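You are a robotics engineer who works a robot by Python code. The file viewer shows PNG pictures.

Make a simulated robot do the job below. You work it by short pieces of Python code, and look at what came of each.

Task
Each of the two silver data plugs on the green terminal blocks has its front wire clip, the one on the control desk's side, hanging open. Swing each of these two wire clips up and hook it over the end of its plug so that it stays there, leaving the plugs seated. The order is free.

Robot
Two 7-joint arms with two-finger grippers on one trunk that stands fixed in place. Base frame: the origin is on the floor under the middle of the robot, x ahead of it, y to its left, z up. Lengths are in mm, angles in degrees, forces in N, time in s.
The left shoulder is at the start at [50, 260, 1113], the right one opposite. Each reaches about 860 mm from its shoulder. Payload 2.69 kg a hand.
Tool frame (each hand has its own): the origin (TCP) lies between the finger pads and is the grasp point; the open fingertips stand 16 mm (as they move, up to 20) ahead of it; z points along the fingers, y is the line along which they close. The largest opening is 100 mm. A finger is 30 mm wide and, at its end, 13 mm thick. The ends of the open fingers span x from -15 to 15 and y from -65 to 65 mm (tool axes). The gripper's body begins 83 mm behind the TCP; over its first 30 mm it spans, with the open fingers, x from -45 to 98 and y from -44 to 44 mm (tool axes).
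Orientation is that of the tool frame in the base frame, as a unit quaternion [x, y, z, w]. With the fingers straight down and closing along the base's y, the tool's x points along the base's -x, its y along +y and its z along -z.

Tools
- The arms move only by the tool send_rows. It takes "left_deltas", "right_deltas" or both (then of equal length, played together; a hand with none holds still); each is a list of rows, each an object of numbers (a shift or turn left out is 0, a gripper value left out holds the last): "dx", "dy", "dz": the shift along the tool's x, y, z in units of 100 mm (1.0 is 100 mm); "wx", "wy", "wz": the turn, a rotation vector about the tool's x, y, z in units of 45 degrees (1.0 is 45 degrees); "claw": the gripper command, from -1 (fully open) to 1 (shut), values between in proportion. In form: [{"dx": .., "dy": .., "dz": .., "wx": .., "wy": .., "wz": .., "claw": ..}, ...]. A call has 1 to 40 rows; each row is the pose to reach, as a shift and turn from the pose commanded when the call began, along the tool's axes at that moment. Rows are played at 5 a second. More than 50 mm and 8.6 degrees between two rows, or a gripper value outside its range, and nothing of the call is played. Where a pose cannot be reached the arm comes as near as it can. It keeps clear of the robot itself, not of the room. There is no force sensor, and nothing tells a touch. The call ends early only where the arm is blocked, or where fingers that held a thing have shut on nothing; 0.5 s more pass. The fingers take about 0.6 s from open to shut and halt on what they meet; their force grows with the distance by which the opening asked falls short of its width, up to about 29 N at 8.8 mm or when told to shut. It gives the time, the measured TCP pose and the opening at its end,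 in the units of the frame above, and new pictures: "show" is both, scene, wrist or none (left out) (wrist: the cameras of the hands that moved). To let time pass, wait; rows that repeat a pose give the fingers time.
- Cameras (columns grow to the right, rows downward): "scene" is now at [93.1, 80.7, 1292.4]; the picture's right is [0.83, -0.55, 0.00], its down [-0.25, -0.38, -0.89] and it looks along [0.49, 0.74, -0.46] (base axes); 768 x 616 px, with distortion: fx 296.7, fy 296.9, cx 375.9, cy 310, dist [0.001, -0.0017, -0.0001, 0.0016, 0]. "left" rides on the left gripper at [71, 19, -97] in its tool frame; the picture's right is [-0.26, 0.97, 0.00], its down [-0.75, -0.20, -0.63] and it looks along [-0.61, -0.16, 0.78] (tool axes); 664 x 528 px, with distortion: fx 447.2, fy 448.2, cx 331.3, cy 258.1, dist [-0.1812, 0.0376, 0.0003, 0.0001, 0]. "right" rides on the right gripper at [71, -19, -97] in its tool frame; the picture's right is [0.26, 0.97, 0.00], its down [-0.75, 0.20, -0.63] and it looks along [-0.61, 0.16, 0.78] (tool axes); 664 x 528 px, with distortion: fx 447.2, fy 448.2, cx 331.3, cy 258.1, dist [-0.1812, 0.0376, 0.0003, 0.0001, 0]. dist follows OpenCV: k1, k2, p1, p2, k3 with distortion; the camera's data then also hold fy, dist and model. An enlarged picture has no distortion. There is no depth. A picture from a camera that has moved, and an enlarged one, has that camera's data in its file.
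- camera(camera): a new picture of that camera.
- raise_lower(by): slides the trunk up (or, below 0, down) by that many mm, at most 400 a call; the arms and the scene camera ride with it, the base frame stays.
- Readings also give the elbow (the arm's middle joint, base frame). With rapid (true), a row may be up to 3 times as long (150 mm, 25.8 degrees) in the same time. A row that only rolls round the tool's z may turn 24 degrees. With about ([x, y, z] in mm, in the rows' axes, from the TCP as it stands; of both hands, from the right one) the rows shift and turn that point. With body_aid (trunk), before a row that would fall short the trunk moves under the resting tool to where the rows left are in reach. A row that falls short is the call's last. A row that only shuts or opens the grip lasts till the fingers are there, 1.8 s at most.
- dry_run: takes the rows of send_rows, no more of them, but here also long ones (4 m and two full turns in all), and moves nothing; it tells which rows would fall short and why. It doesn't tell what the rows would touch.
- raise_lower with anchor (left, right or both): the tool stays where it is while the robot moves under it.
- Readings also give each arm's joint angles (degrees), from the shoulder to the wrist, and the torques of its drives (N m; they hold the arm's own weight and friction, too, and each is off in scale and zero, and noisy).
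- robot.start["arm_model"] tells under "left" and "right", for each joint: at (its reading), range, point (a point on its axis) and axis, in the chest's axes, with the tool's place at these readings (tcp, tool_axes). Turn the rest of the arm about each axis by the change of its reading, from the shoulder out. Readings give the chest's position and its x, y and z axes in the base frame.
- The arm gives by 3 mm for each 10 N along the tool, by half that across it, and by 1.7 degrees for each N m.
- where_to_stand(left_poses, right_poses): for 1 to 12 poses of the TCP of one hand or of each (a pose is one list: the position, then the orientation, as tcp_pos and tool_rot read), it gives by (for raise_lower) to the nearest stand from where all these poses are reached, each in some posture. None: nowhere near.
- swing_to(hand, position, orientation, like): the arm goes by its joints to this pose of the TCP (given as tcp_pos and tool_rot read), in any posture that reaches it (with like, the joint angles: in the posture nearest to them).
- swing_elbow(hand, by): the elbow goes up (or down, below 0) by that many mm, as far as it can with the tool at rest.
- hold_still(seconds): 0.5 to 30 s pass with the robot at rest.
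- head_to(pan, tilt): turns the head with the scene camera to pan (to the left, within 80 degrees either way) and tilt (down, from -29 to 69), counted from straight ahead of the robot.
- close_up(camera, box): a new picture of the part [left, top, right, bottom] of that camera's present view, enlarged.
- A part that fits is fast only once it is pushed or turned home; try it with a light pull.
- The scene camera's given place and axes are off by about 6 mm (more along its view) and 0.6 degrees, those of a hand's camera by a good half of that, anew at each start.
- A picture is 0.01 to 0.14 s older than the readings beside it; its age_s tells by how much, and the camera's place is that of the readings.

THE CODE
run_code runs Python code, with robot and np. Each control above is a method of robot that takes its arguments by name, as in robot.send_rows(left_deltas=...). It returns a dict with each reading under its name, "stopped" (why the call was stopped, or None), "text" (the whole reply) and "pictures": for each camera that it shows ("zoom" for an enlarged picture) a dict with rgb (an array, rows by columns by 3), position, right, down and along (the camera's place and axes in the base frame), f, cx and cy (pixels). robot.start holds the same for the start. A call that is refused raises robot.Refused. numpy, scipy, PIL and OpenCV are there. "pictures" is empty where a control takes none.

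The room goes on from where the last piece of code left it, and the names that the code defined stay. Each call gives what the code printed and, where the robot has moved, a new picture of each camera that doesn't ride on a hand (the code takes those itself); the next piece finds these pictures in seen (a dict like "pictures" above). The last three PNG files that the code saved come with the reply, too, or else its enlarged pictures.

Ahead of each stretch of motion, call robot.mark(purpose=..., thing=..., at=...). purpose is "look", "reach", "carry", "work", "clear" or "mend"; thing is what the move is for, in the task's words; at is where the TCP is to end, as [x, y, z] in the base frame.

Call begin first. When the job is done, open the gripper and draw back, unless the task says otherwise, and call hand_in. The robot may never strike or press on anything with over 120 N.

Request:
begin()

```text
The code runs in /workdir/runs/start0.
clock: 0.0
left_tcp_pos: [339.4, 460.6, 1073.2]
left_tool_rot: [0.0, 1.0, 0.001, 0.0]
left_gripper_width: 100.0
left_joint angles: [12.7, 107.0, 6.1, 113.8, 113.3, -100.1, 25.0]
left_joint torques: [4.94, 9.8, 6.39, -2.72, 0.16, 0.05, 0.04]
left_elbow: [46.3, 573.6, 1215.6]
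right_tcp_pos: [443.0, 36.5, 1026.7]
right_tool_rot: [-0.001, 1.0, 0.0, -0.002]
right_gripper_width: 100.0
right_joint angles: [105.7, 6.1, -88.6, 85.1, -74.6, 94.3, -100.3]
right_joint torques: [16.76, -0.68, 6.46, -2.31, -0.01, 0.05, -0.06]
right_elbow: [366.7, -275.0, 1205.5]
trunk travel left (down, up): [-171.0, 151.0]
chest position: [0.6, 0.1, 1113.5]
chest axes: [[1.0, 0.0004, 0.0], [-0.0004, 1.0, 0.0], [0.0, 0.0, 1.0]]
head pan, tilt: [56.6, 27.4]
at 0 s; pictures: scene
```

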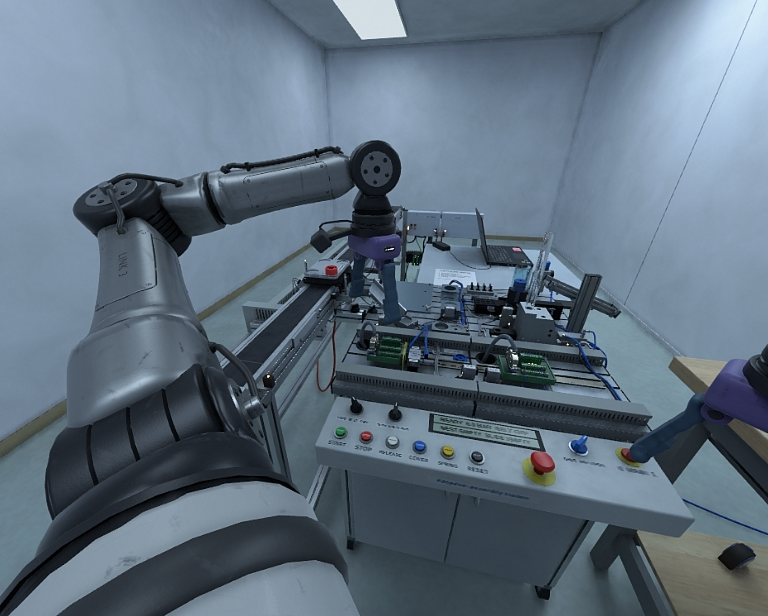

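```python
print(robot.start.keys())
print(robot.start['arm_model'])
from PIL import Image
def sv(p,name):
    Image.fromarray(p['rgb']).save(name)
r=robot.close_up(camera='scene',box=[330,300,570,420]); sv(r['pictures']['zoom'],'a.png'); print(r['text'])
r=robot.camera(camera='left'); sv(r['pictures']['left'],'b.png'); print(r['text'])
r=robot.camera(camera='right'); sv(r['pictures']['right'],'c.png')
print({k:v for k,v in r['pictures']['right'].items() if k!='rgb'})
```

```text
dict_keys(['stopped', 'text', 'clock', 'left_tcp_pos', 'left_tool_rot', 'left_gripper_width', 'left_joint angles', 'left_joint torques', 'left_elbow', 'right_tcp_pos', 'right_tool_rot', 'right_gripper_width', 'right_joint angles', 'right_joint torques', 'right_elbow', 'trunk travel left (down, up)', 'chest position', 'chest axes', 'head pan, tilt', 'pictures', 'arm_model'])
{'left': {'at': [12.71, 107.04, 6.12, 113.76, 113.32, -100.1, 24.98], 'range': [[-66.0, 170.0], [-23.0, 147.0], [-147.0, 147.0], [2.0, 144.0], [-164.0, 164.0], [-115.0, 115.0], [-172.0, 172.0]], 'point': [[50.0, 191.4, 0.0], [50.0, 260.0, 0.0], [43.6, 354.7, 28.3], [47.7, 574.9, 100.7], [145.6, 549.8, 126.5], [339.9, 459.7, 164.8], [340.0, 459.7, 109.8]], 'axis': [[0.0, -1.0, 0.0], [0.9755, 0.0, 0.22], [0.0645, -0.9561, -0.2858], [0.3132, 0.2913, -0.9039], [-0.8932, 0.4138, -0.1761], [-0.4204, -0.9074, -0.0002], [-0.0009, 0.0001, 1.0]], 'slides': [False, False, False, False, False, False, False], 'tcp': [340.1, 459.7, -40.2], 'tool_axes': [[-1.0, -0.0022, -0.0009], [-0.0022, 1.0, -0.0001], [0.0009, -0.0001, -1.0]]}, 'right': {'at': [105.67, 6.11, -88.64, 85.09, -74.64, 94.27, -100.26], 'range': [[-66.0, 170.0], [-23.0, 147.0], [-147.0, 147.0], [2.0, 144.0], [-164.0, 164.0], [-115.0, 115.0], [-172.0, 172.0]], 'point': [[50.0,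 -191.4, 0.0], [50.0, -260.0, 0.0], [144.8, -270.5, 26.6], [367.9, -275.3, 89.6], [405.0, -178.6, 102.5], [443.6, 34.9, 118.7], [443.6, 34.9, 63.7]], 'axis': [[0.0, -1.0, 0.0], [0.27, 0.0, -0.9629], [0.9574, -0.1065, 0.2685], [-0.2724, -0.0236, 0.9619], [0.1776, 0.9813, 0.0744], [-0.984, 0.178, 0.0011], [-0.0011, 0.0001, -1.0]], 'slides': [False, False, False, False, False, False, False], 'tcp': [443.4, 35.0, -86.3], 'tool_axes': [[-1.0, 0.0, 0.0011], [0.0, 1.0, 0.0001], [-0.0011, 0.0001, -1.0]]}}
3.21 times; it has an f, cx and cy of its own
taken
{'position': array([ 371.5,   15.5, 1125. ]), 'right': array([-2.589e-01,  9.659e-01, -2.000e-04]), 'down': array([0.7513, 0.2015, 0.6285]), 'along': array([ 0.6072,  0.1626, -0.7778]), 'f': 447.2, 'cx': 331.3, 'cy': 258.1, 'fy': 448.2, 'dist': array([-1.812e-01,  3.760e-02,  3.000e-04,  1.000e-04,  0.000e+00]), 'model': 'radial', 'age_s': 0.013}
at 0 s; pictures: a.png, b.png, c.png
```

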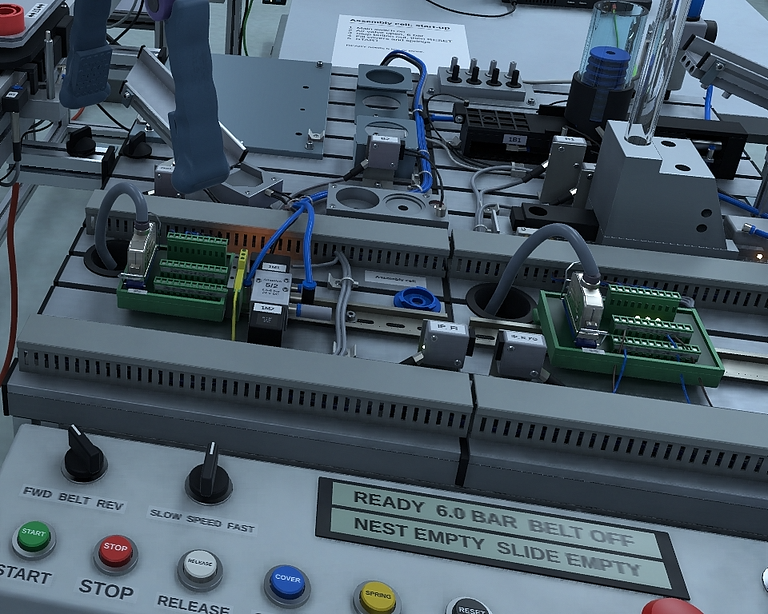

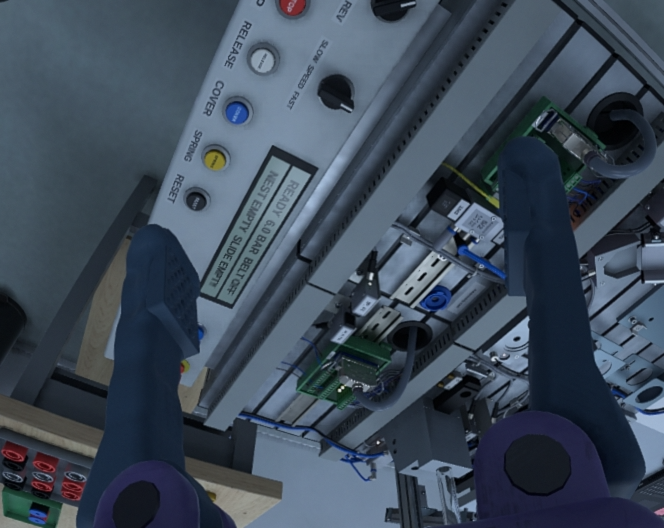

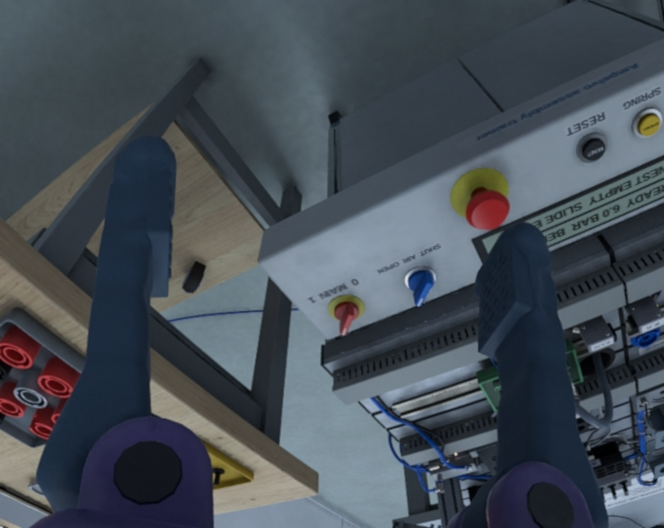

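```python
Z={}
def cu(cam,box,name):
    r=robot.close_up(camera=cam,box=box); p=r['pictures']['zoom']; Z[name]=p; sv(p,name+'.png'); return p
cu('scene',[350,320,410,380],'s1')
cu('scene',[487,335,547,395],'s2')
p=cu('left',[515,80,625,190],'l1')
print({k:v for k,v in p.items() if k!='rgb'})
```

```text
{'position': array([ 268.6,  478.7, 1171. ]), 'right': array([2.565e-01, 9.665e-01, 2.000e-04]), 'down': array([ 0.7507, -0.1993,  0.6298]), 'along': array([ 0.6088, -0.1613, -0.7768]), 'f': 1795.0, 'cx': -716.6, 'cy': 806.6, 'age_s': 0.044}
at 0 s; pictures: s1.png, s2.png, l1.png
```

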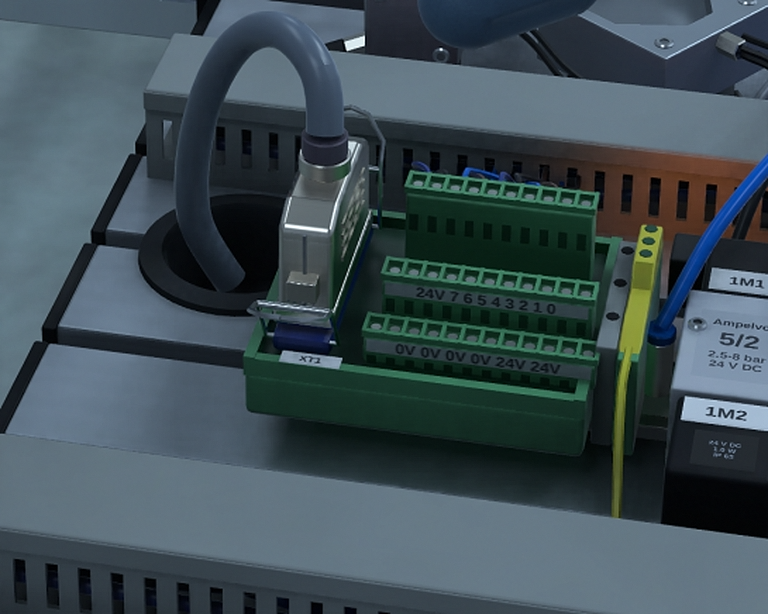

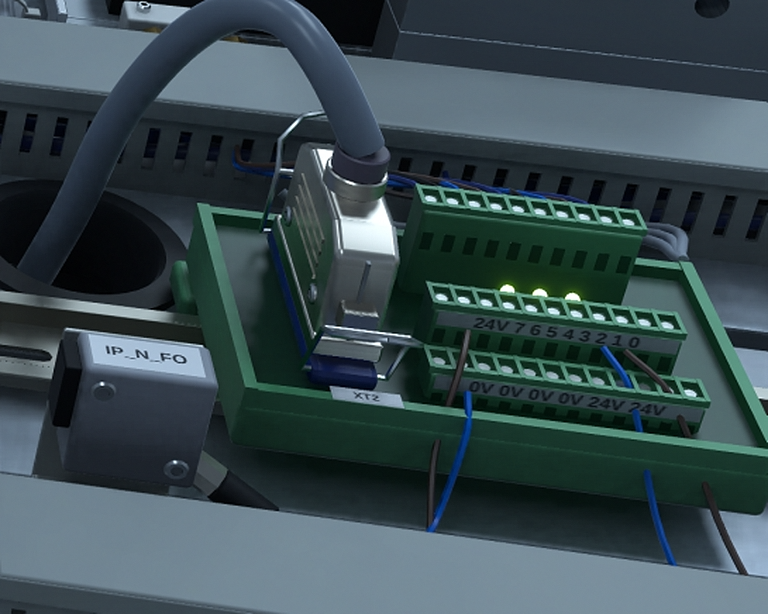

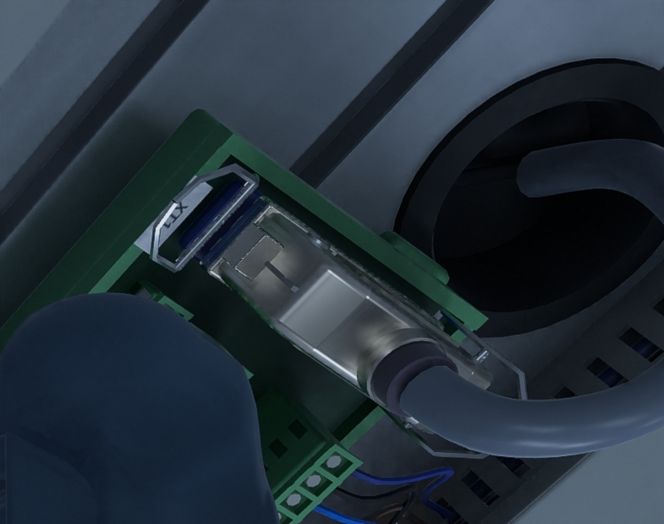

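```python
cu('scene',[364,334,386,352],'s1z')
cu('scene',[505,352,527,370],'s2z')
p=cu('left',[530,100,580,140],'l1z')
```

```text
at 0 s; pictures: s1z.png, s2z.png, l1z.png
```

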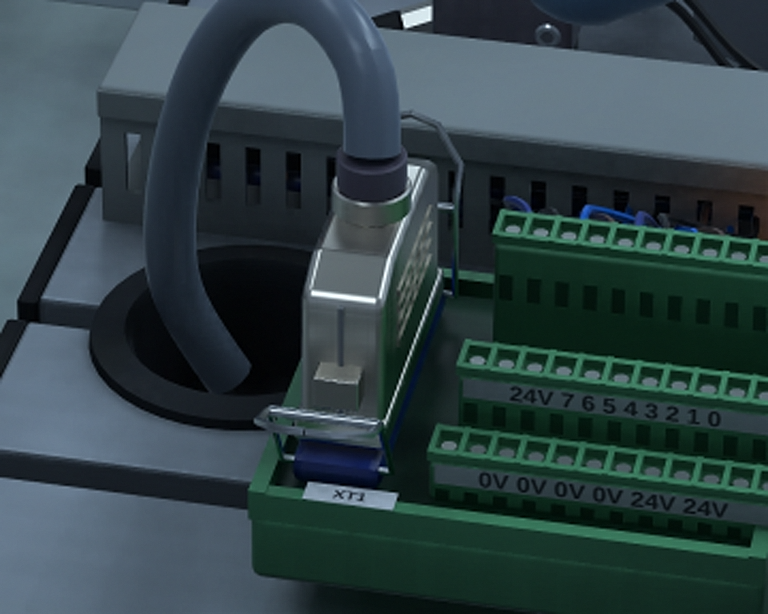

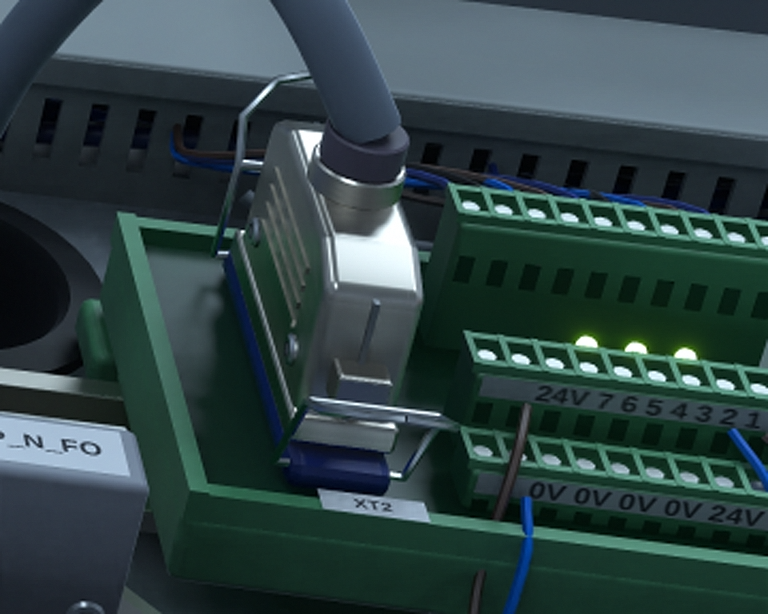

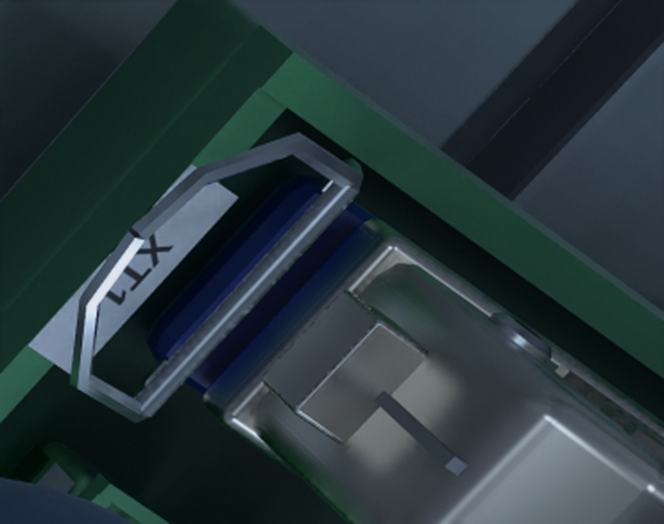

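```python
cu('left',[315,335,405,410],'l2')
cu('right',[540,320,640,440],'r2')
cu('scene',[300,330,700,530],'sall')
```

```text
at 0 s; pictures: l2.png, r2.png, sall.png
```

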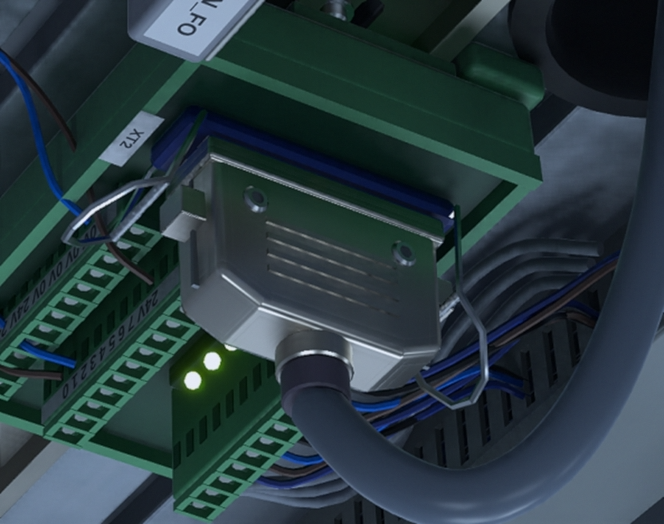

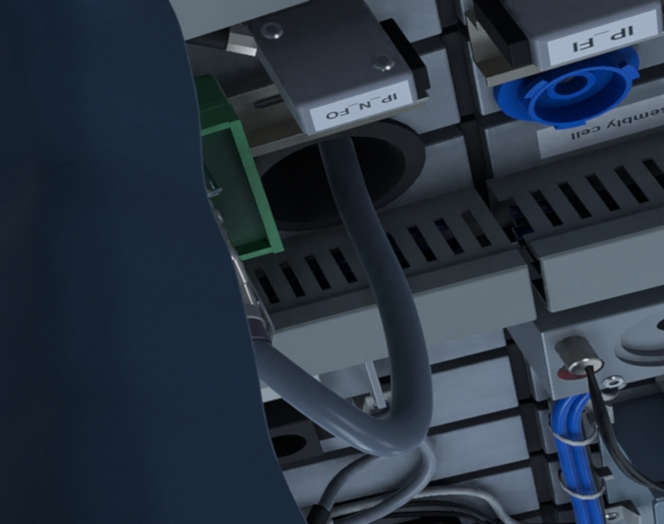

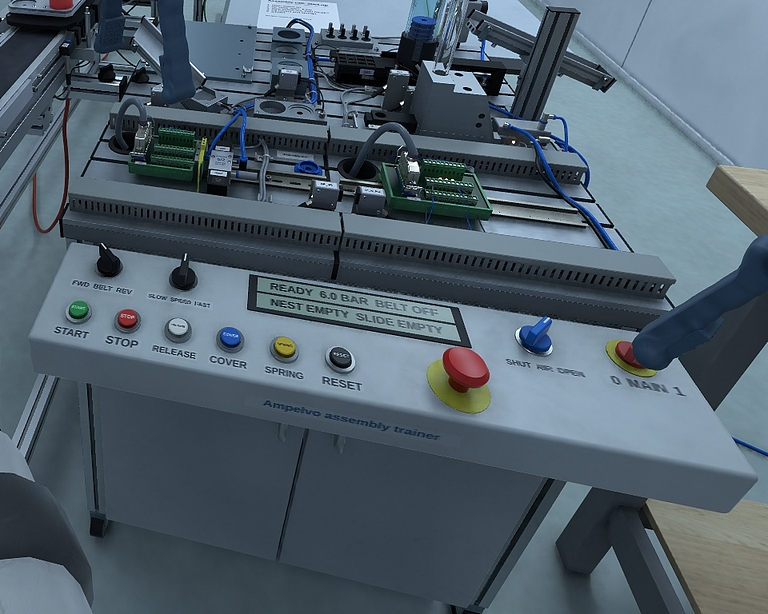

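```python
np.set_printoptions(precision=1,suppress=True)
def ray(p,u,v):
    d=np.array(p['along'])+np.array(p['right'])*(u-p['cx'])/p['f']+np.array(p['down'])*(v-p['cy'])/p.get('fy',p['f'])
    return np.array(p['position'],float),d/np.linalg.norm(d)
def tri(*obs):
    A=np.zeros((3,3));b=np.zeros(3);R=[]
    for n,u,v in obs:
        o,d=ray(Z[n],u,v);M=np.eye(3)-np.outer(d,d);A+=M;b+=M@o;R.append((o,M))
    x=np.linalg.solve(A,b)
    return x,[round(float(np.linalg.norm(M@(x-o))),2) for o,M in R]
def proj(p,X):
    d=np.array(X)-p['position'];z=d@p['along']
    return np.array([p['cx']+p['f']*(d@p['right'])/z,p['cy']+p.get('fy',p['f'])*(d@p['down'])/z])
P1={'lab_bl':((307,483),(237,196)),'lab_fl':((302,501),(192,168)),'lab_fr':((393,511),(28,345)),
'lug_fl':((315,376),(381,323)),'lug_fr':((359,381),(297,411)),'lug_br':((362,366),(343,443)),'lug_bl':((320,361),(428,352)),
'bar_l':((269,409),(350,183)),'bar_r':((383,424),(143,412)),'sh_l':((309,292),(549,417)),'rib':((340,309),(455,466)),'corner_fl':((249,484),(215,-22))}
for k,(a,b) in P1.items(): print(k,*tri(('s1z',*a),('l1z',*b)))
print('corner',tri(('s1z',249,484),('l1',200,107)))
P2={'lab_bl':((318,489),(164,120)),'lab_fl':((324,511),(141,111)),'lab_fr':((431,522),(99,157)),'lab_br':((423,499),(122,166)),
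'lug_fl':((337,373),(181,211)),'lug_fr':((391,379),(160,233)),'piv_l':((282,462),(203,113)),'bpiv_l':((219,253),(456,210)),'corner_bl':((117,213),(541,180)),
'screw1':((292,349),(256,199)),'screw2':((254,231),(403,253)),'bar_l':((309,402),(166,181)),'sh_l':((334,287),(259,305)),'bclip_sh':((243,115),(484,333)),'bclip_sh2':((277,80),(484,383))}
for k,(a,b) in P2.items(): print(k,*tri(('s2z',*a),('l2',*b)))
for n in ['s1z','s2z','l1z','l2']: print(n,Z[n]['f'])
```

```text
lab_bl [429.7 616.5 835.7] [1.55, 1.55]
lab_fl [427.1 613.7 834.8] [1.69, 1.69]
lab_fr [437.7 602.7 835.1] [1.35, 1.35]
lug_fl [432.3 618.3 855.1] [1.17, 1.17]
lug_fr [437.5 613.3 855. ] [1.01, 1.01]
lug_br [440.4 616.4 855.2] [1.22, 1.22]
lug_bl [435.2 621.6 855.1] [1.12, 1.12]
bar_l [422.2 616.3 853.6] [1.39, 1.39]
bar_r [436.4 604.2 852.1] [1.04, 1.04]
sh_l [434.9 623.9 867.9] [1.35, 1.35]
rib [437.8 618.9 866.2] [1.33, 1.33]
corner_fl [411.7 609.7 845.6] [0.84, 0.84]
corner (array([411.3, 608.7, 846.4]), [0.66, 0.66])
lab_bl [680.7 374.8 827. ] [0.36, 0.36]
lab_fl [677.5 371.4 826.6] [0.49, 0.49]
lab_fr [688.6 360.6 826.5] [0.19, 0.19]
lab_br [691.6 364.1 827.1] [0.08, 0.08]
lug_fl [682.  377.4 846.9] [0.05, 0.05]
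lug_fr [688.  372.1 846.5] [0.24, 0.24]
piv_l [681.4 381.9 826.8] [0.02, 0.02]
bpiv_l [719.1 420.5 828. ] [0.16, 0.16]
corner_bl [714.6 437.1 827.9] [0.17, 0.17]
screw1 [689.8 389.2 840.8] [0.06, 0.06]
screw2 [711.  411.2 841.5] [0.1, 0.1]
bar_l [674.6 376.6 845.4] [0.31, 0.31]
sh_l [695.7 387.3 854.8] [3.11, 3.11]
bclip_sh [720.7 423.  853.9] [0.1, 0.1]
bclip_sh2 [725.8 421.4 860.2] [0.22, 0.22]
s1z 4600.9
s2z 4600.9
l1z 4773.7
l2 2987.0
at 0 s; pictures: none, as the robot has not moved
```

```python
cu('scene',[340,255,420,330],'f1')
cu('scene',[620,390,720,470],'f2')
cu('left',[100,210,260,370],'f3')
```

```text
at 0 s; pictures: f1.png, f2.png, f3.png
```

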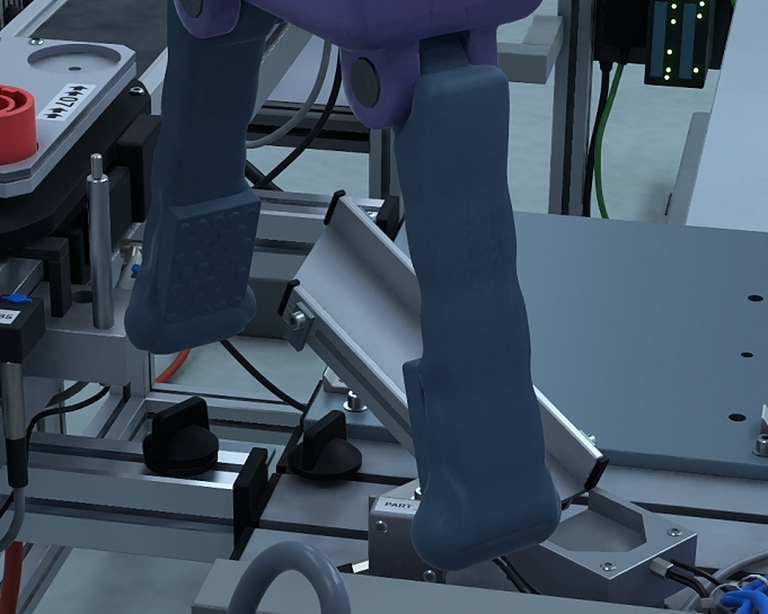

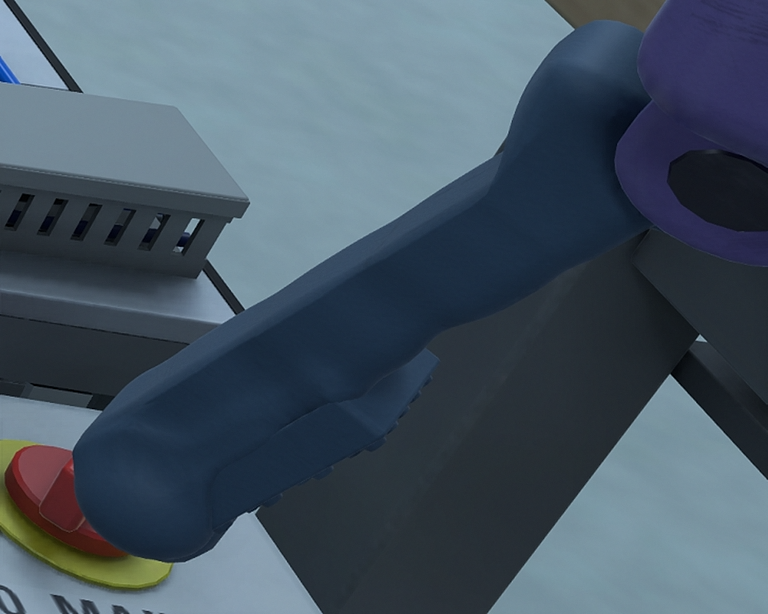

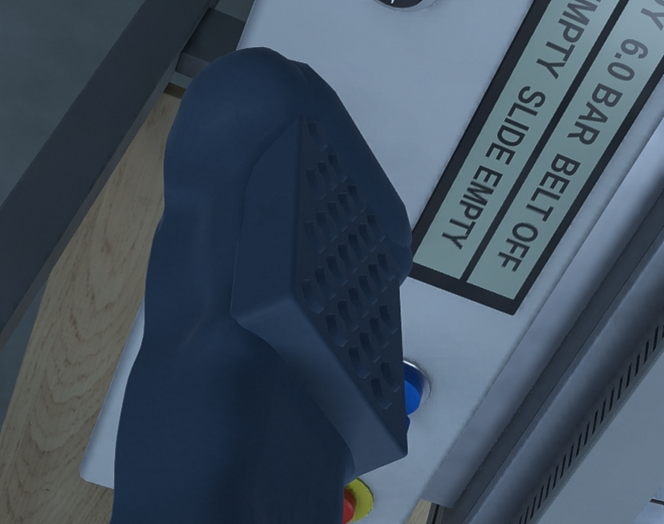

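```python
cu('scene',[450,350,560,430],'sd')
cu('left',[270,230,420,400],'ld')
cu('right',[560,230,664,360],'rd')
```

```text
at 0 s; pictures: sd.png, ld.png, rd.png
```

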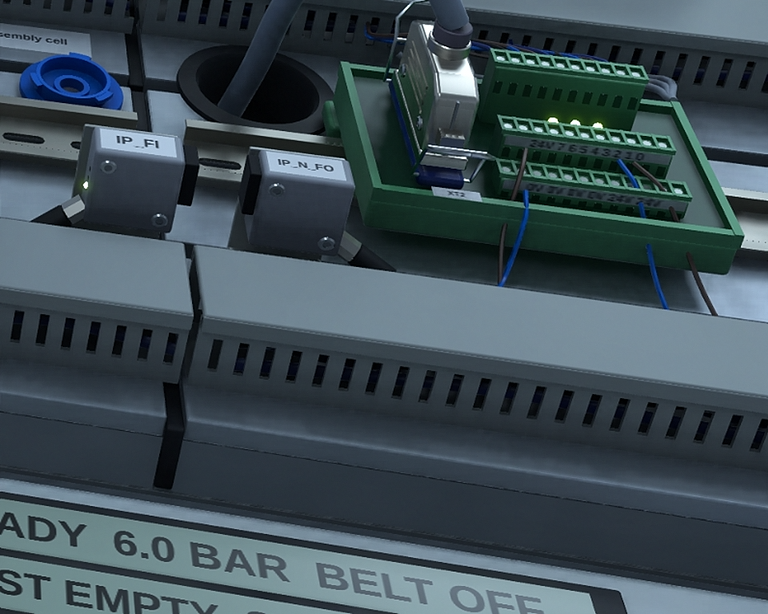

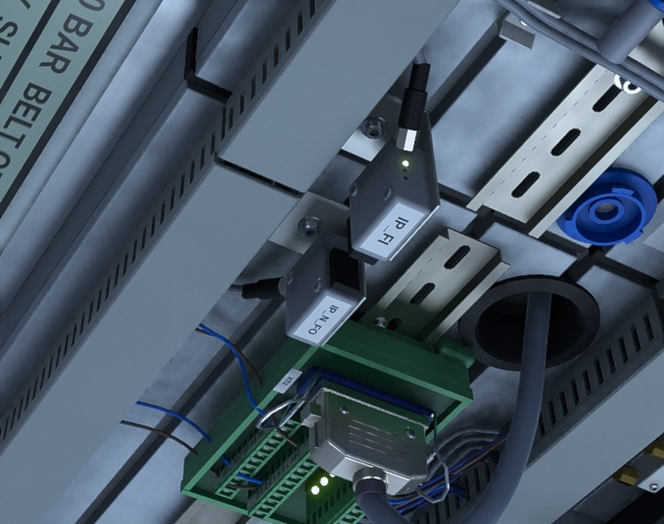

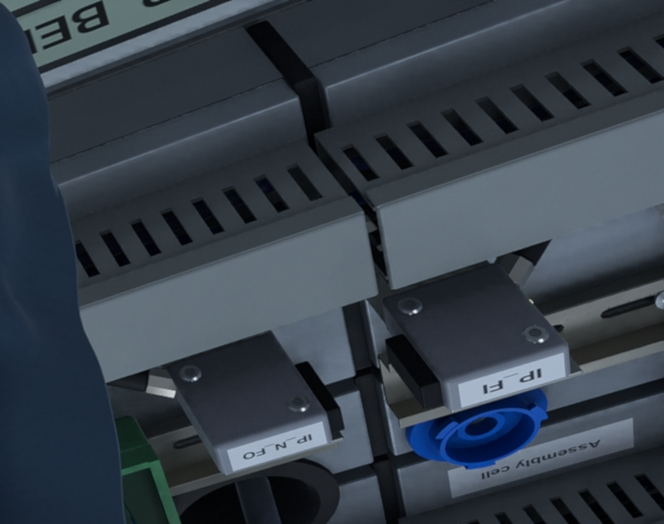

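```python
Q={'duct_front':((203,318),(217,162),(364,211)),'duct_back':((194,245),(301,197),(378,293)),
'fi_screw1':((107,167),(353,191),(408,305)),'fi_screw2':((160,220),(388,193),(535,333)),
'fo_lab_fl':((268,172),(327,293),(327,443)),'fo_lab_c':((305,166),(323,319),(278,446)),'fi_lab_c':((138,142),(391,231),(513,378)),'blue':((71,84),(606,209),(482,427))}
for k,(a,b,c) in Q.items(): print(k,*tri(('sd',*a),('ld',*b),('rd',*c)),*tri(('ld',*b),('rd',*c)),*tri(('sd',*a),('ld',*b)))
from scipy.spatial.transform import Rotation as Rot, Slerp
az=np.radians(45.7)
A=np.array([np.cos(az),np.sin(az),0]);L=np.array([np.sin(az),-np.cos(az),0]);U=np.array([0,0,1.])
def ori(t):
    t=np.radians(t)
    z=np.sin(t)*A-np.cos(t)*U;y=np.cos(t)*A+np.sin(t)*U;x=np.cross(y,z)
    return Rot.from_matrix(np.c_[x,y,z])
st=robot.start
def state(r):
    global st
    st=r
def rows_to(poses,p0,R0,claws=None):
    rows=[]
    for i,(p,R) in enumerate(poses):
        d=R0.inv().apply(np.array(p)-p0)/100;w=np.degrees((R0.inv()*R).as_rotvec())/45
        row=dict(dx=d[0],dy=d[1],dz=d[2],wx=w[0],wy=w[1],wz=w[2])
        if claws is not None: row['claw']=claws[i]
        rows.append({k:float(v) for k,v in row.items()})
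    return rows
p0=np.array(st['left_tcp_pos']);R0=Rot.from_quat(st['left_tool_rot'])
c1=np.array([436,617,866.]);c2=np.array([686,375,862.])
for t in (25,30,35,40):
    R=ori(t)
    ps=[(c1-60*A+40*U,R),(c1-40*A+10*U,R),(c1-15*A+10*U,R),(c1-50*A+50*U,R),(c2-50*A+50*U,R),(c2-40*A+10*U,R),(c2-10*A+10*U,R)]
    print(t,robot.dry_run(left_deltas=rows_to(ps,p0,R0))['text'])
```

```text
duct_front [566.7 374.5 821.6] [3.49, 2.3, 3.58] [567.7 372.7 820.2] [2.21, 2.21] [562.9 375.1 827.6] [1.03, 1.03]
duct_back [591.  398.6 822. ] [3.75, 1.82, 3.65] [591.9 396.8 820.3] [1.92, 1.92] [586.3 398.8 828.6] [0.38, 0.38]
fi_screw1 [591.7 422.8 824.5] [18.55, 6.48, 14.15] [597.8 414.6 815.4] [2.35, 2.35] [564.2 421.7 855. ] [0.18, 0.18]
fi_screw2 [586.4 424.1 831. ] [10.59, 5.83, 6.94] [583.8 429.5 834.9] [2.21, 2.21] [607.  426.3 811.3] [1.58, 1.58]
fo_lab_fl [626.9 399.5 839.1] [3.15, 1.62, 2.67] [628.2 398.  838.7] [1.31, 1.31] [620.8 399.3 843.4] [0.35, 0.35]
fo_lab_c [638.9 394.4 837.4] [3.43, 1.85, 3.46] [639.8 392.8 835.9] [1.97, 1.97] [634.  394.6 843.3] [0.36, 0.36]
fi_lab_c [594.2 429.3 843.4] [3.85, 2.08, 4.06] [595.1 427.6 841.5] [2.37, 2.37] [589.3 429.  850.1] [0.36, 0.36]
blue [652.2 504.7 796.4] [4.39, 1.52, 3.89] [653.1 503.3 794. ] [1.73, 1.73] [645.  502.8 805. ] [0.47, 0.47]
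25 every row is in reach
30 every row is in reach
35 every row is in reach
40 every row is in reach
at 0 s; pictures: scene
```

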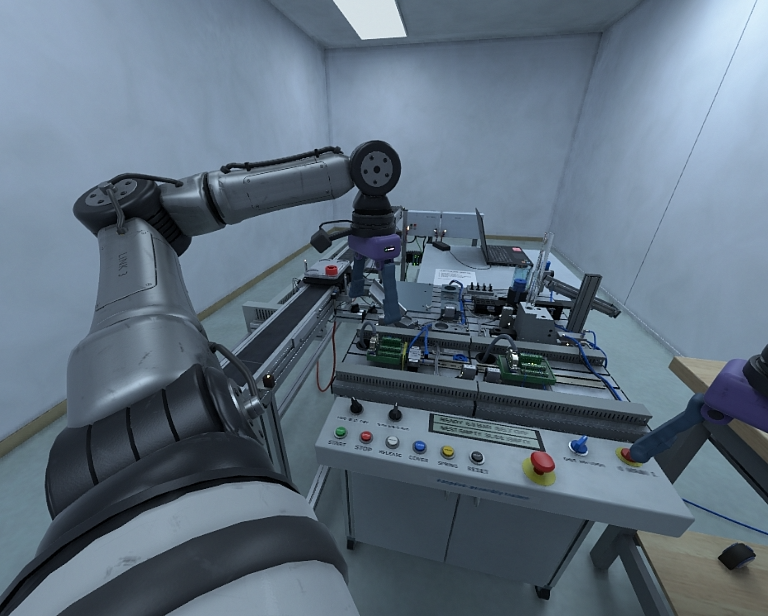

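```python
def smooth(n):
    s=np.arange(1,n+1)/n
    return s*s*(3-2*s)
cmd_p=p0.copy();cmd_R=R0
def play(poses,claws=None,show=None):
    global cmd_p,cmd_R,st
    rows=rows_to(poses,cmd_p,cmd_R,claws)
    kw=dict(left_deltas=rows)
    if show: kw['show']=show
    r=robot.send_rows(**kw); st=r
    cmd_p,cmd_R=np.array(poses[-1][0]),poses[-1][1]
    print(r['stopped'],'cmd',cmd_p,'meas',r['left_tcp_pos'],'rot err',np.degrees((Rot.from_quat(r['left_tool_rot'])*cmd_R.inv()).as_rotvec()),'w',r['left_gripper_width'],'tq',r['left_joint torques'],'q',r['left_joint angles'],'elbow',r['left_elbow'])
    return r
R1=ori(30)
tgt=c1-55*A+42*U
sl=Slerp([0,1],Rot.concatenate([R0,R1]))
S=smooth(13)
poses=[(p0+(tgt-p0)*s+U*20*np.sin(np.pi*s),sl(s)) for s in S]
claws=[min(1,-1+2*(i+1)/8) for i in range(13)]
robot.mark(purpose='reach',thing='front wire clip of the left data plug (XT1)',at=tgt.tolist())
r=play(poses,claws,'wrist')
Z['Lfull1']=r['pictures']['left']; sv(Z['Lfull1'],'w.png')
print(r['text'])
```

```text
None cmd [397.6 577.6 908. ] meas [398.5, 576.9, 905.7] rot err [-0.1  0.1  0. ] w 0.1 tq [5.56, 10.22, 7.13, -0.78, -0.24, 0.1, -0.01] q [23.4, 105.4, -38.9, 117.8, 65.1, -60.5, -12.4] elbow [33.1, 576.2, 1189.6]
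clock: 3.1
left_tcp_pos: [398.5, 576.9, 905.7]
left_tool_rot: [0.364, 0.895, 0.239, 0.097]
left_gripper_width: 0.1
left_joint angles: [23.4, 105.4, -38.9, 117.8, 65.1, -60.5, -12.4]
left_joint torques: [5.56, 10.22, 7.13, -0.78, -0.24, 0.1, -0.01]
left_elbow: [33.1, 576.2, 1189.6]
right_tcp_pos: [443.0, 36.6, 1026.7]
right_tool_rot: [-0.001, 1.0, 0.0, -0.002]
right_gripper_width: 100.0
right_joint angles: [105.7, 6.1, -88.6, 85.1, -74.6, 94.3, -100.3]
right_joint torques: [16.41, -1.39, 6.33, -2.24, -0.01, 0.03, -0.13]
right_elbow: [366.7, -275.0, 1205.5]
left joints allow a turn about the tool's z of: [190.0, -180.0]
trunk travel left (down, up): [-171.0, 151.0]
chest position: [0.6, 0.1, 1113.5]
chest axes: [[1.0, 0.0, -0.0001], [0.0, 1.0, 0.0], [0.0001, 0.0, 1.0]]
head pan, tilt: [56.6, 27.4]
at 3 s; pictures: scene, w.png
```

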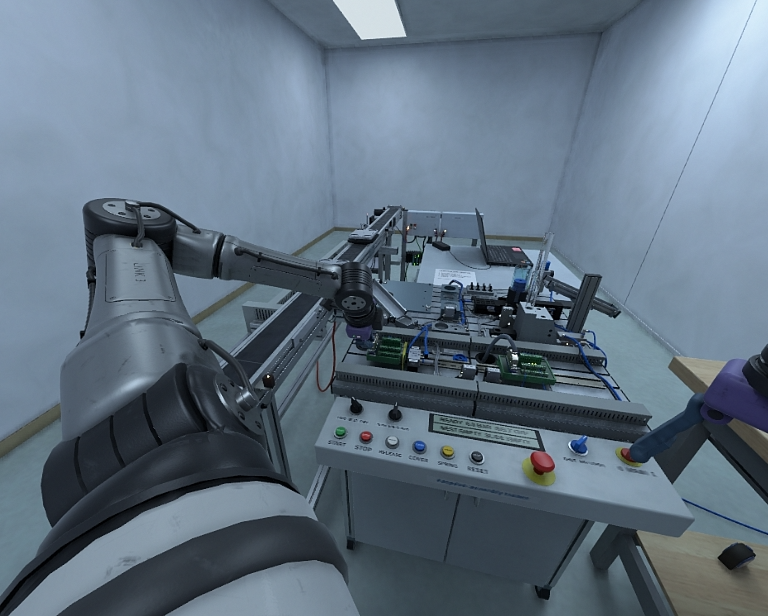

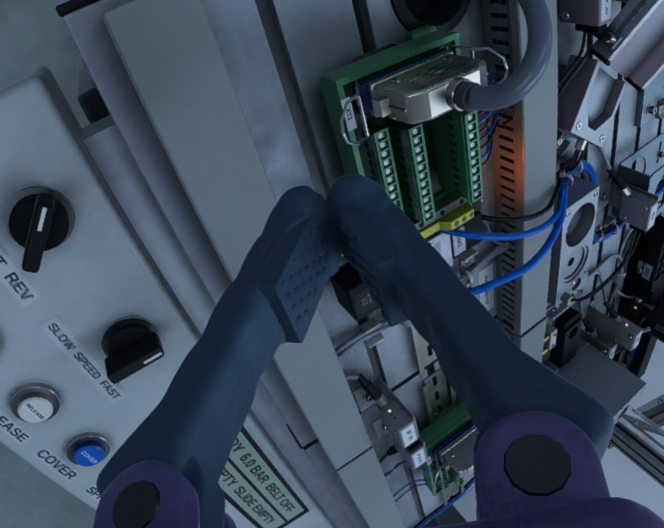

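```python
p=cu('left',[315,20,515,180],'l1b')
cu('left',[325,70,425,150],'l1c')
cu('left',[260,160,460,320],'lf')
print({k:v for k,v in p.items() if k!='rgb'})
print({k:v for k,v in Z['Lfull1'].items() if k!='rgb'})
```

```text
{'position': array([ 324.9,  603.3, 1002. ]), 'right': array([0.8, 0.4, 0.5]), 'down': array([ 0.2, -0.9,  0.4]), 'along': array([ 0.6, -0.2, -0.8]), 'f': 1286.5, 'cx': 67.3, 'cy': 748.9, 'age_s': 0.034}
{'position': array([ 324.9,  603.3, 1002. ]), 'right': array([0.8, 0.4, 0.5]), 'down': array([ 0.2, -0.9,  0.4]), 'along': array([ 0.6, -0.2, -0.8]), 'f': 447.2, 'cx': 331.3, 'cy': 258.1, 'fy': 448.2, 'dist': array([-0.2,  0. ,  0. ,  0. ,  0. ]), 'model': 'radial', 'age_s': 0.034}
at 3 s; pictures: l1b.png, l1c.png, lf.png
```

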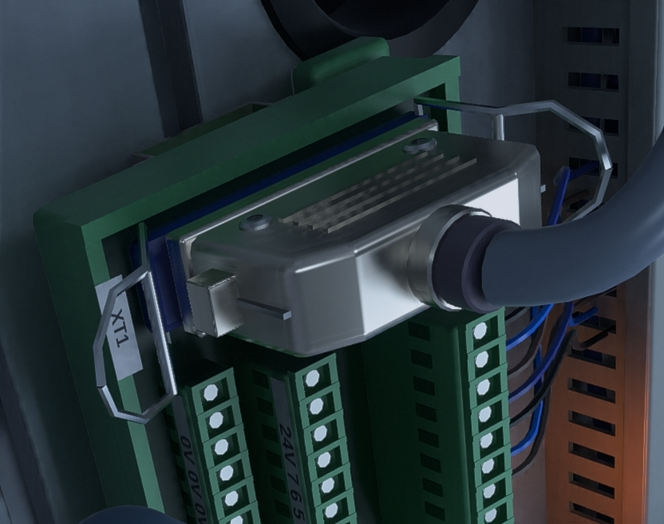

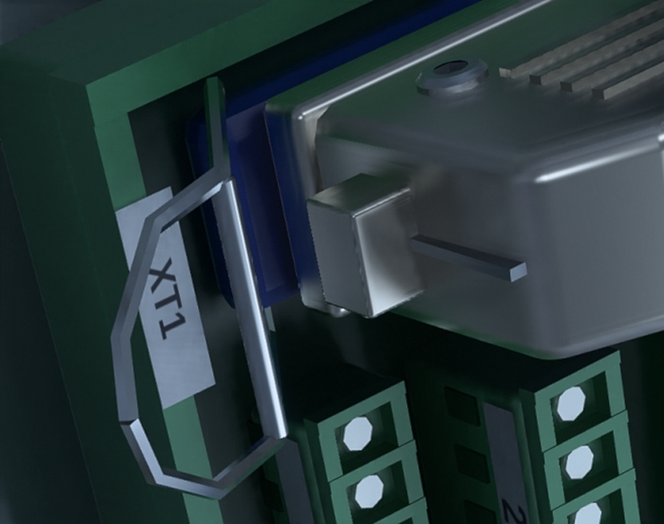

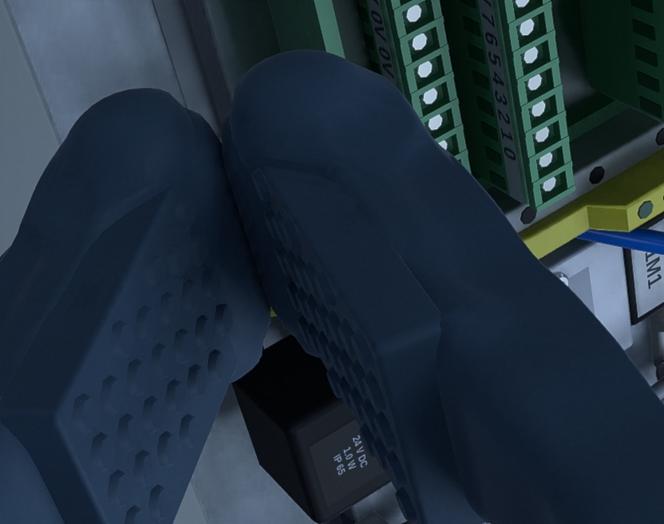

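```python
def loc(x): return np.array([x@A,x@L,x[2]])
P={'lab_bl':((237,196),(171,186)),'lab_fl':((192,168),(116,211)),'lab_fr':((28,345),(163,408)),
'lug_fl':((381,323),(354,213)),'lug_fr':((297,411),(369,317)),'lug_br':((343,443),(423,292)),'lug_bl':((428,352),(411,189)),
'bar_l':((350,183),(223,178)),'bar_r':((143,412),(277,438)),'rib':((455,466),(518,271)),'sh_l':((549,417),(540,178)),
'clip_l1':((299,143),(152,222)),'clip_l2':((202,176),(120,338)),'clip_top':((136,240),(127,422)),'clip_r2':((88,300),(156,481)),'clip_r1':((82,380),(217,490))}
X={}
for k,(a,b) in P.items():
    x,e=tri(('l1z',*a),('l1c',*b));X[k]=x;print(k,x,loc(x),e)
for k,(a,b) in {'corner_fl':((200,107),(33,213)),'corner_bl':((487,319),(459,57)),'bclip_l1':((522,373),(549,104)),'bbar_l':((485,354),(499,112)),'bpiv':((440,315),(418,102))}.items():
    x,e=tri(('l1',*a),('l1b',*b));X[k]=x;print(k,x,loc(x),e)
tp=np.array(st['left_tcp_pos']);tR=Rot.from_quat(st['left_tool_rot'])
def toolpt(n,u,v,xp):
    o,d=ray(Z[n],u,v);o=tR.inv().apply(o-tp);d=tR.inv().apply(d);s=(xp-o[0])/d[0];return o+s*d
for uv in [(222,130),(235,90),(262,60),(300,49),(345,58),(385,77),(410,105),(440,148),(475,178),(530,250),(600,322),(660,392)]:
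    print(uv,toolpt('lf',*uv,-12),toolpt('lf',*uv,0),toolpt('lf',*uv,10))
```

```text
lab_bl [437.4 621.3 823.5] [ 750.2 -120.9  823.5] [0.17, 0.17]
lab_fl [434.4 618.  823.2] [ 745.7 -120.7  823.2] [0.02, 0.02]
lab_fr [445.3 607.  823. ] [ 745.4 -105.2  823. ] [0.08, 0.08]
lug_fl [440.2 623.9 842.2] [ 753.9 -120.6  842.2] [0.01, 0.01]
lug_fr [445.3 618.4 842.3] [ 753.6 -113.2  842.3] [0.14, 0.14]
lug_br [448.5 621.7 842.5] [ 758.2 -113.2  842.5] [0.15, 0.15]
lug_bl [442.9 626.9 843.2] [ 758.  -120.8  843.2] [0.12, 0.12]
bar_l [430.  621.6 841. ] [ 745.2 -126.4  841. ] [0.11, 0.11]
bar_r [443.2 608.3 841.2] [ 744.9 -107.7  841.2] [0.07, 0.07]
rib [446.2 624.5 853.7] [ 758.6 -116.8  853.7] [0.04, 0.04]
sh_l [443.6 630.  854.7] [ 760.7 -122.5  854.7] [0.02, 0.02]
clip_l1 [424.7 616.8 843.7] [ 738.1 -126.8  843.7] [0.02, 0.02]
clip_l2 [423.9 609.2 847. ] [ 732.1 -122.1  847. ] [0.07, 0.07]
clip_top [426.8 604.7 847.7] [ 730.9 -116.9  847.7] [0.11, 0.11]
clip_r2 [430.8 602.  847.3] [ 731.8 -112.1  847.3] [0.17, 0.17]
clip_r1 [438.6 603.2 843.5] [ 738.  -107.4  843.5] [0.07, 0.07]
corner_fl [427.6 624.4 808. ] [ 745.5 -130.   808. ] [0.14, 0.14]
corner_bl [479.9 676.8 823.6] [ 819.5 -129.2  823.6] [0.18, 0.18]
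bclip_l1 [477.3 669.7 849.9] [ 812.6 -126.1  849.9] [0.43, 0.43]
bbar_l [477.  667.6 841. ] [ 810.9 -124.8  841. ] [0.16, 0.16]
bpiv [477.1 667.9 822.7] [ 811.2 -125.   822.7] [0.19, 0.19]
(222, 130) [-12.   -4.1  41.7] [ 0.  -0.6 21.3] [10.   2.3  4.3]
(235, 90) [-12.   -2.5  50.1] [ 0.   0.7 28.5] [10.   3.4 10.5]
(262, 60) [-12.    0.9  55.8] [ 0.   3.6 33.4] [10.   5.9 14.7]
(300, 49) [-12.    5.6  56.3] [ 0.   7.7 33.8] [10.   9.4 15. ]
(345, 58) [-12.   10.9  51.5] [ 0.  12.2 29.7] [10.  13.3 11.6]
(385, 77) [-12.   15.2  45.1] [ 0.  15.9 24.2] [10.  16.4  6.8]
(410, 105) [-12.   17.4  37.9] [ 0.  17.8 18. ] [10.  18.   1.5]
(440, 148) [-12.   19.7  28.1] [ 0.  19.7  9.7] [10.  19.7 -5.7]
(475, 178) [-12.   22.5  21.4] [ 0.  22.1  3.9] [ 10.   21.8 -10.6]
(530, 250) [-12.   25.9   7.9] [ 0.  25.  -7.6] [ 10.   24.3 -20.5]
(600, 322) [-12.  30.  -4.] [  0.   28.5 -17.8] [ 10.   27.3 -29.3]
(660, 392) [-12.   32.8 -13.8] [  0.   31.  -26.2] [ 10.   29.4 -36.5]
at 3 s; pictures: none, as the robot has not moved
```

```python
def W(a,l,z): return a*A+l*L+z*U
def onplane(n,u,v,nrm,val):
    o,d=ray(Z[n],u,v);s=(val-o@nrm)/(d@nrm);return loc(o+s*d)
print('pivot',onplane('l1c',214,82,L,-126.4),onplane('l1c',214,82,U,822.5))
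print('back: pivot, bar, sh',onplane('l1b',418,102,L,-126),onplane('l1b',499,110,L,-126),onplane('l1b',549,104,L,-126.4),onplane('l1b',607,168,L,-116.5))
off=np.array(st['left_tcp_pos'])-cmd_p
tgt=W(706,-117,846)
robot.mark(purpose='reach',thing='front wire clip of the left data plug (XT1)',at=tgt.tolist())
s0=cmd_p.copy()
r=play([(s0+(tgt-off-s0)*s,R1) for s in smooth(7)],None,'wrist')
print(loc(np.array(st['left_tcp_pos'])))
sv(r['pictures']['left'],'w.png')
cu('left',[320,110,520,270],'l1d')
cu('scene',[350,320,410,380],'s1d')
```

```text
pivot [ 755.7 -126.4  823.6] [ 756.3 -126.   822.5]
back: pivot, bar, sh [ 808.7 -126.   825.3] [ 808.7 -126.   843.2] [ 811.4 -126.4  850.5] [ 815.3 -116.5  857.6]
None cmd [408.4 587.7 848.3] meas [409.4, 586.9, 847.7] rot err [-0.3  0.2  0. ] w 0.1 tq [5.44, 11.12, 6.87, 0.22, -0.34, 0.24, 0.07] q [19.7, 98.3, -41.7, 112.8, 56.8, -57.5, -10.2] elbow [52.8, 588.3, 1148.4]
[ 706.  -116.9  847.7]
at 5 s; pictures: scene, w.png, l1d.png, s1d.png
```

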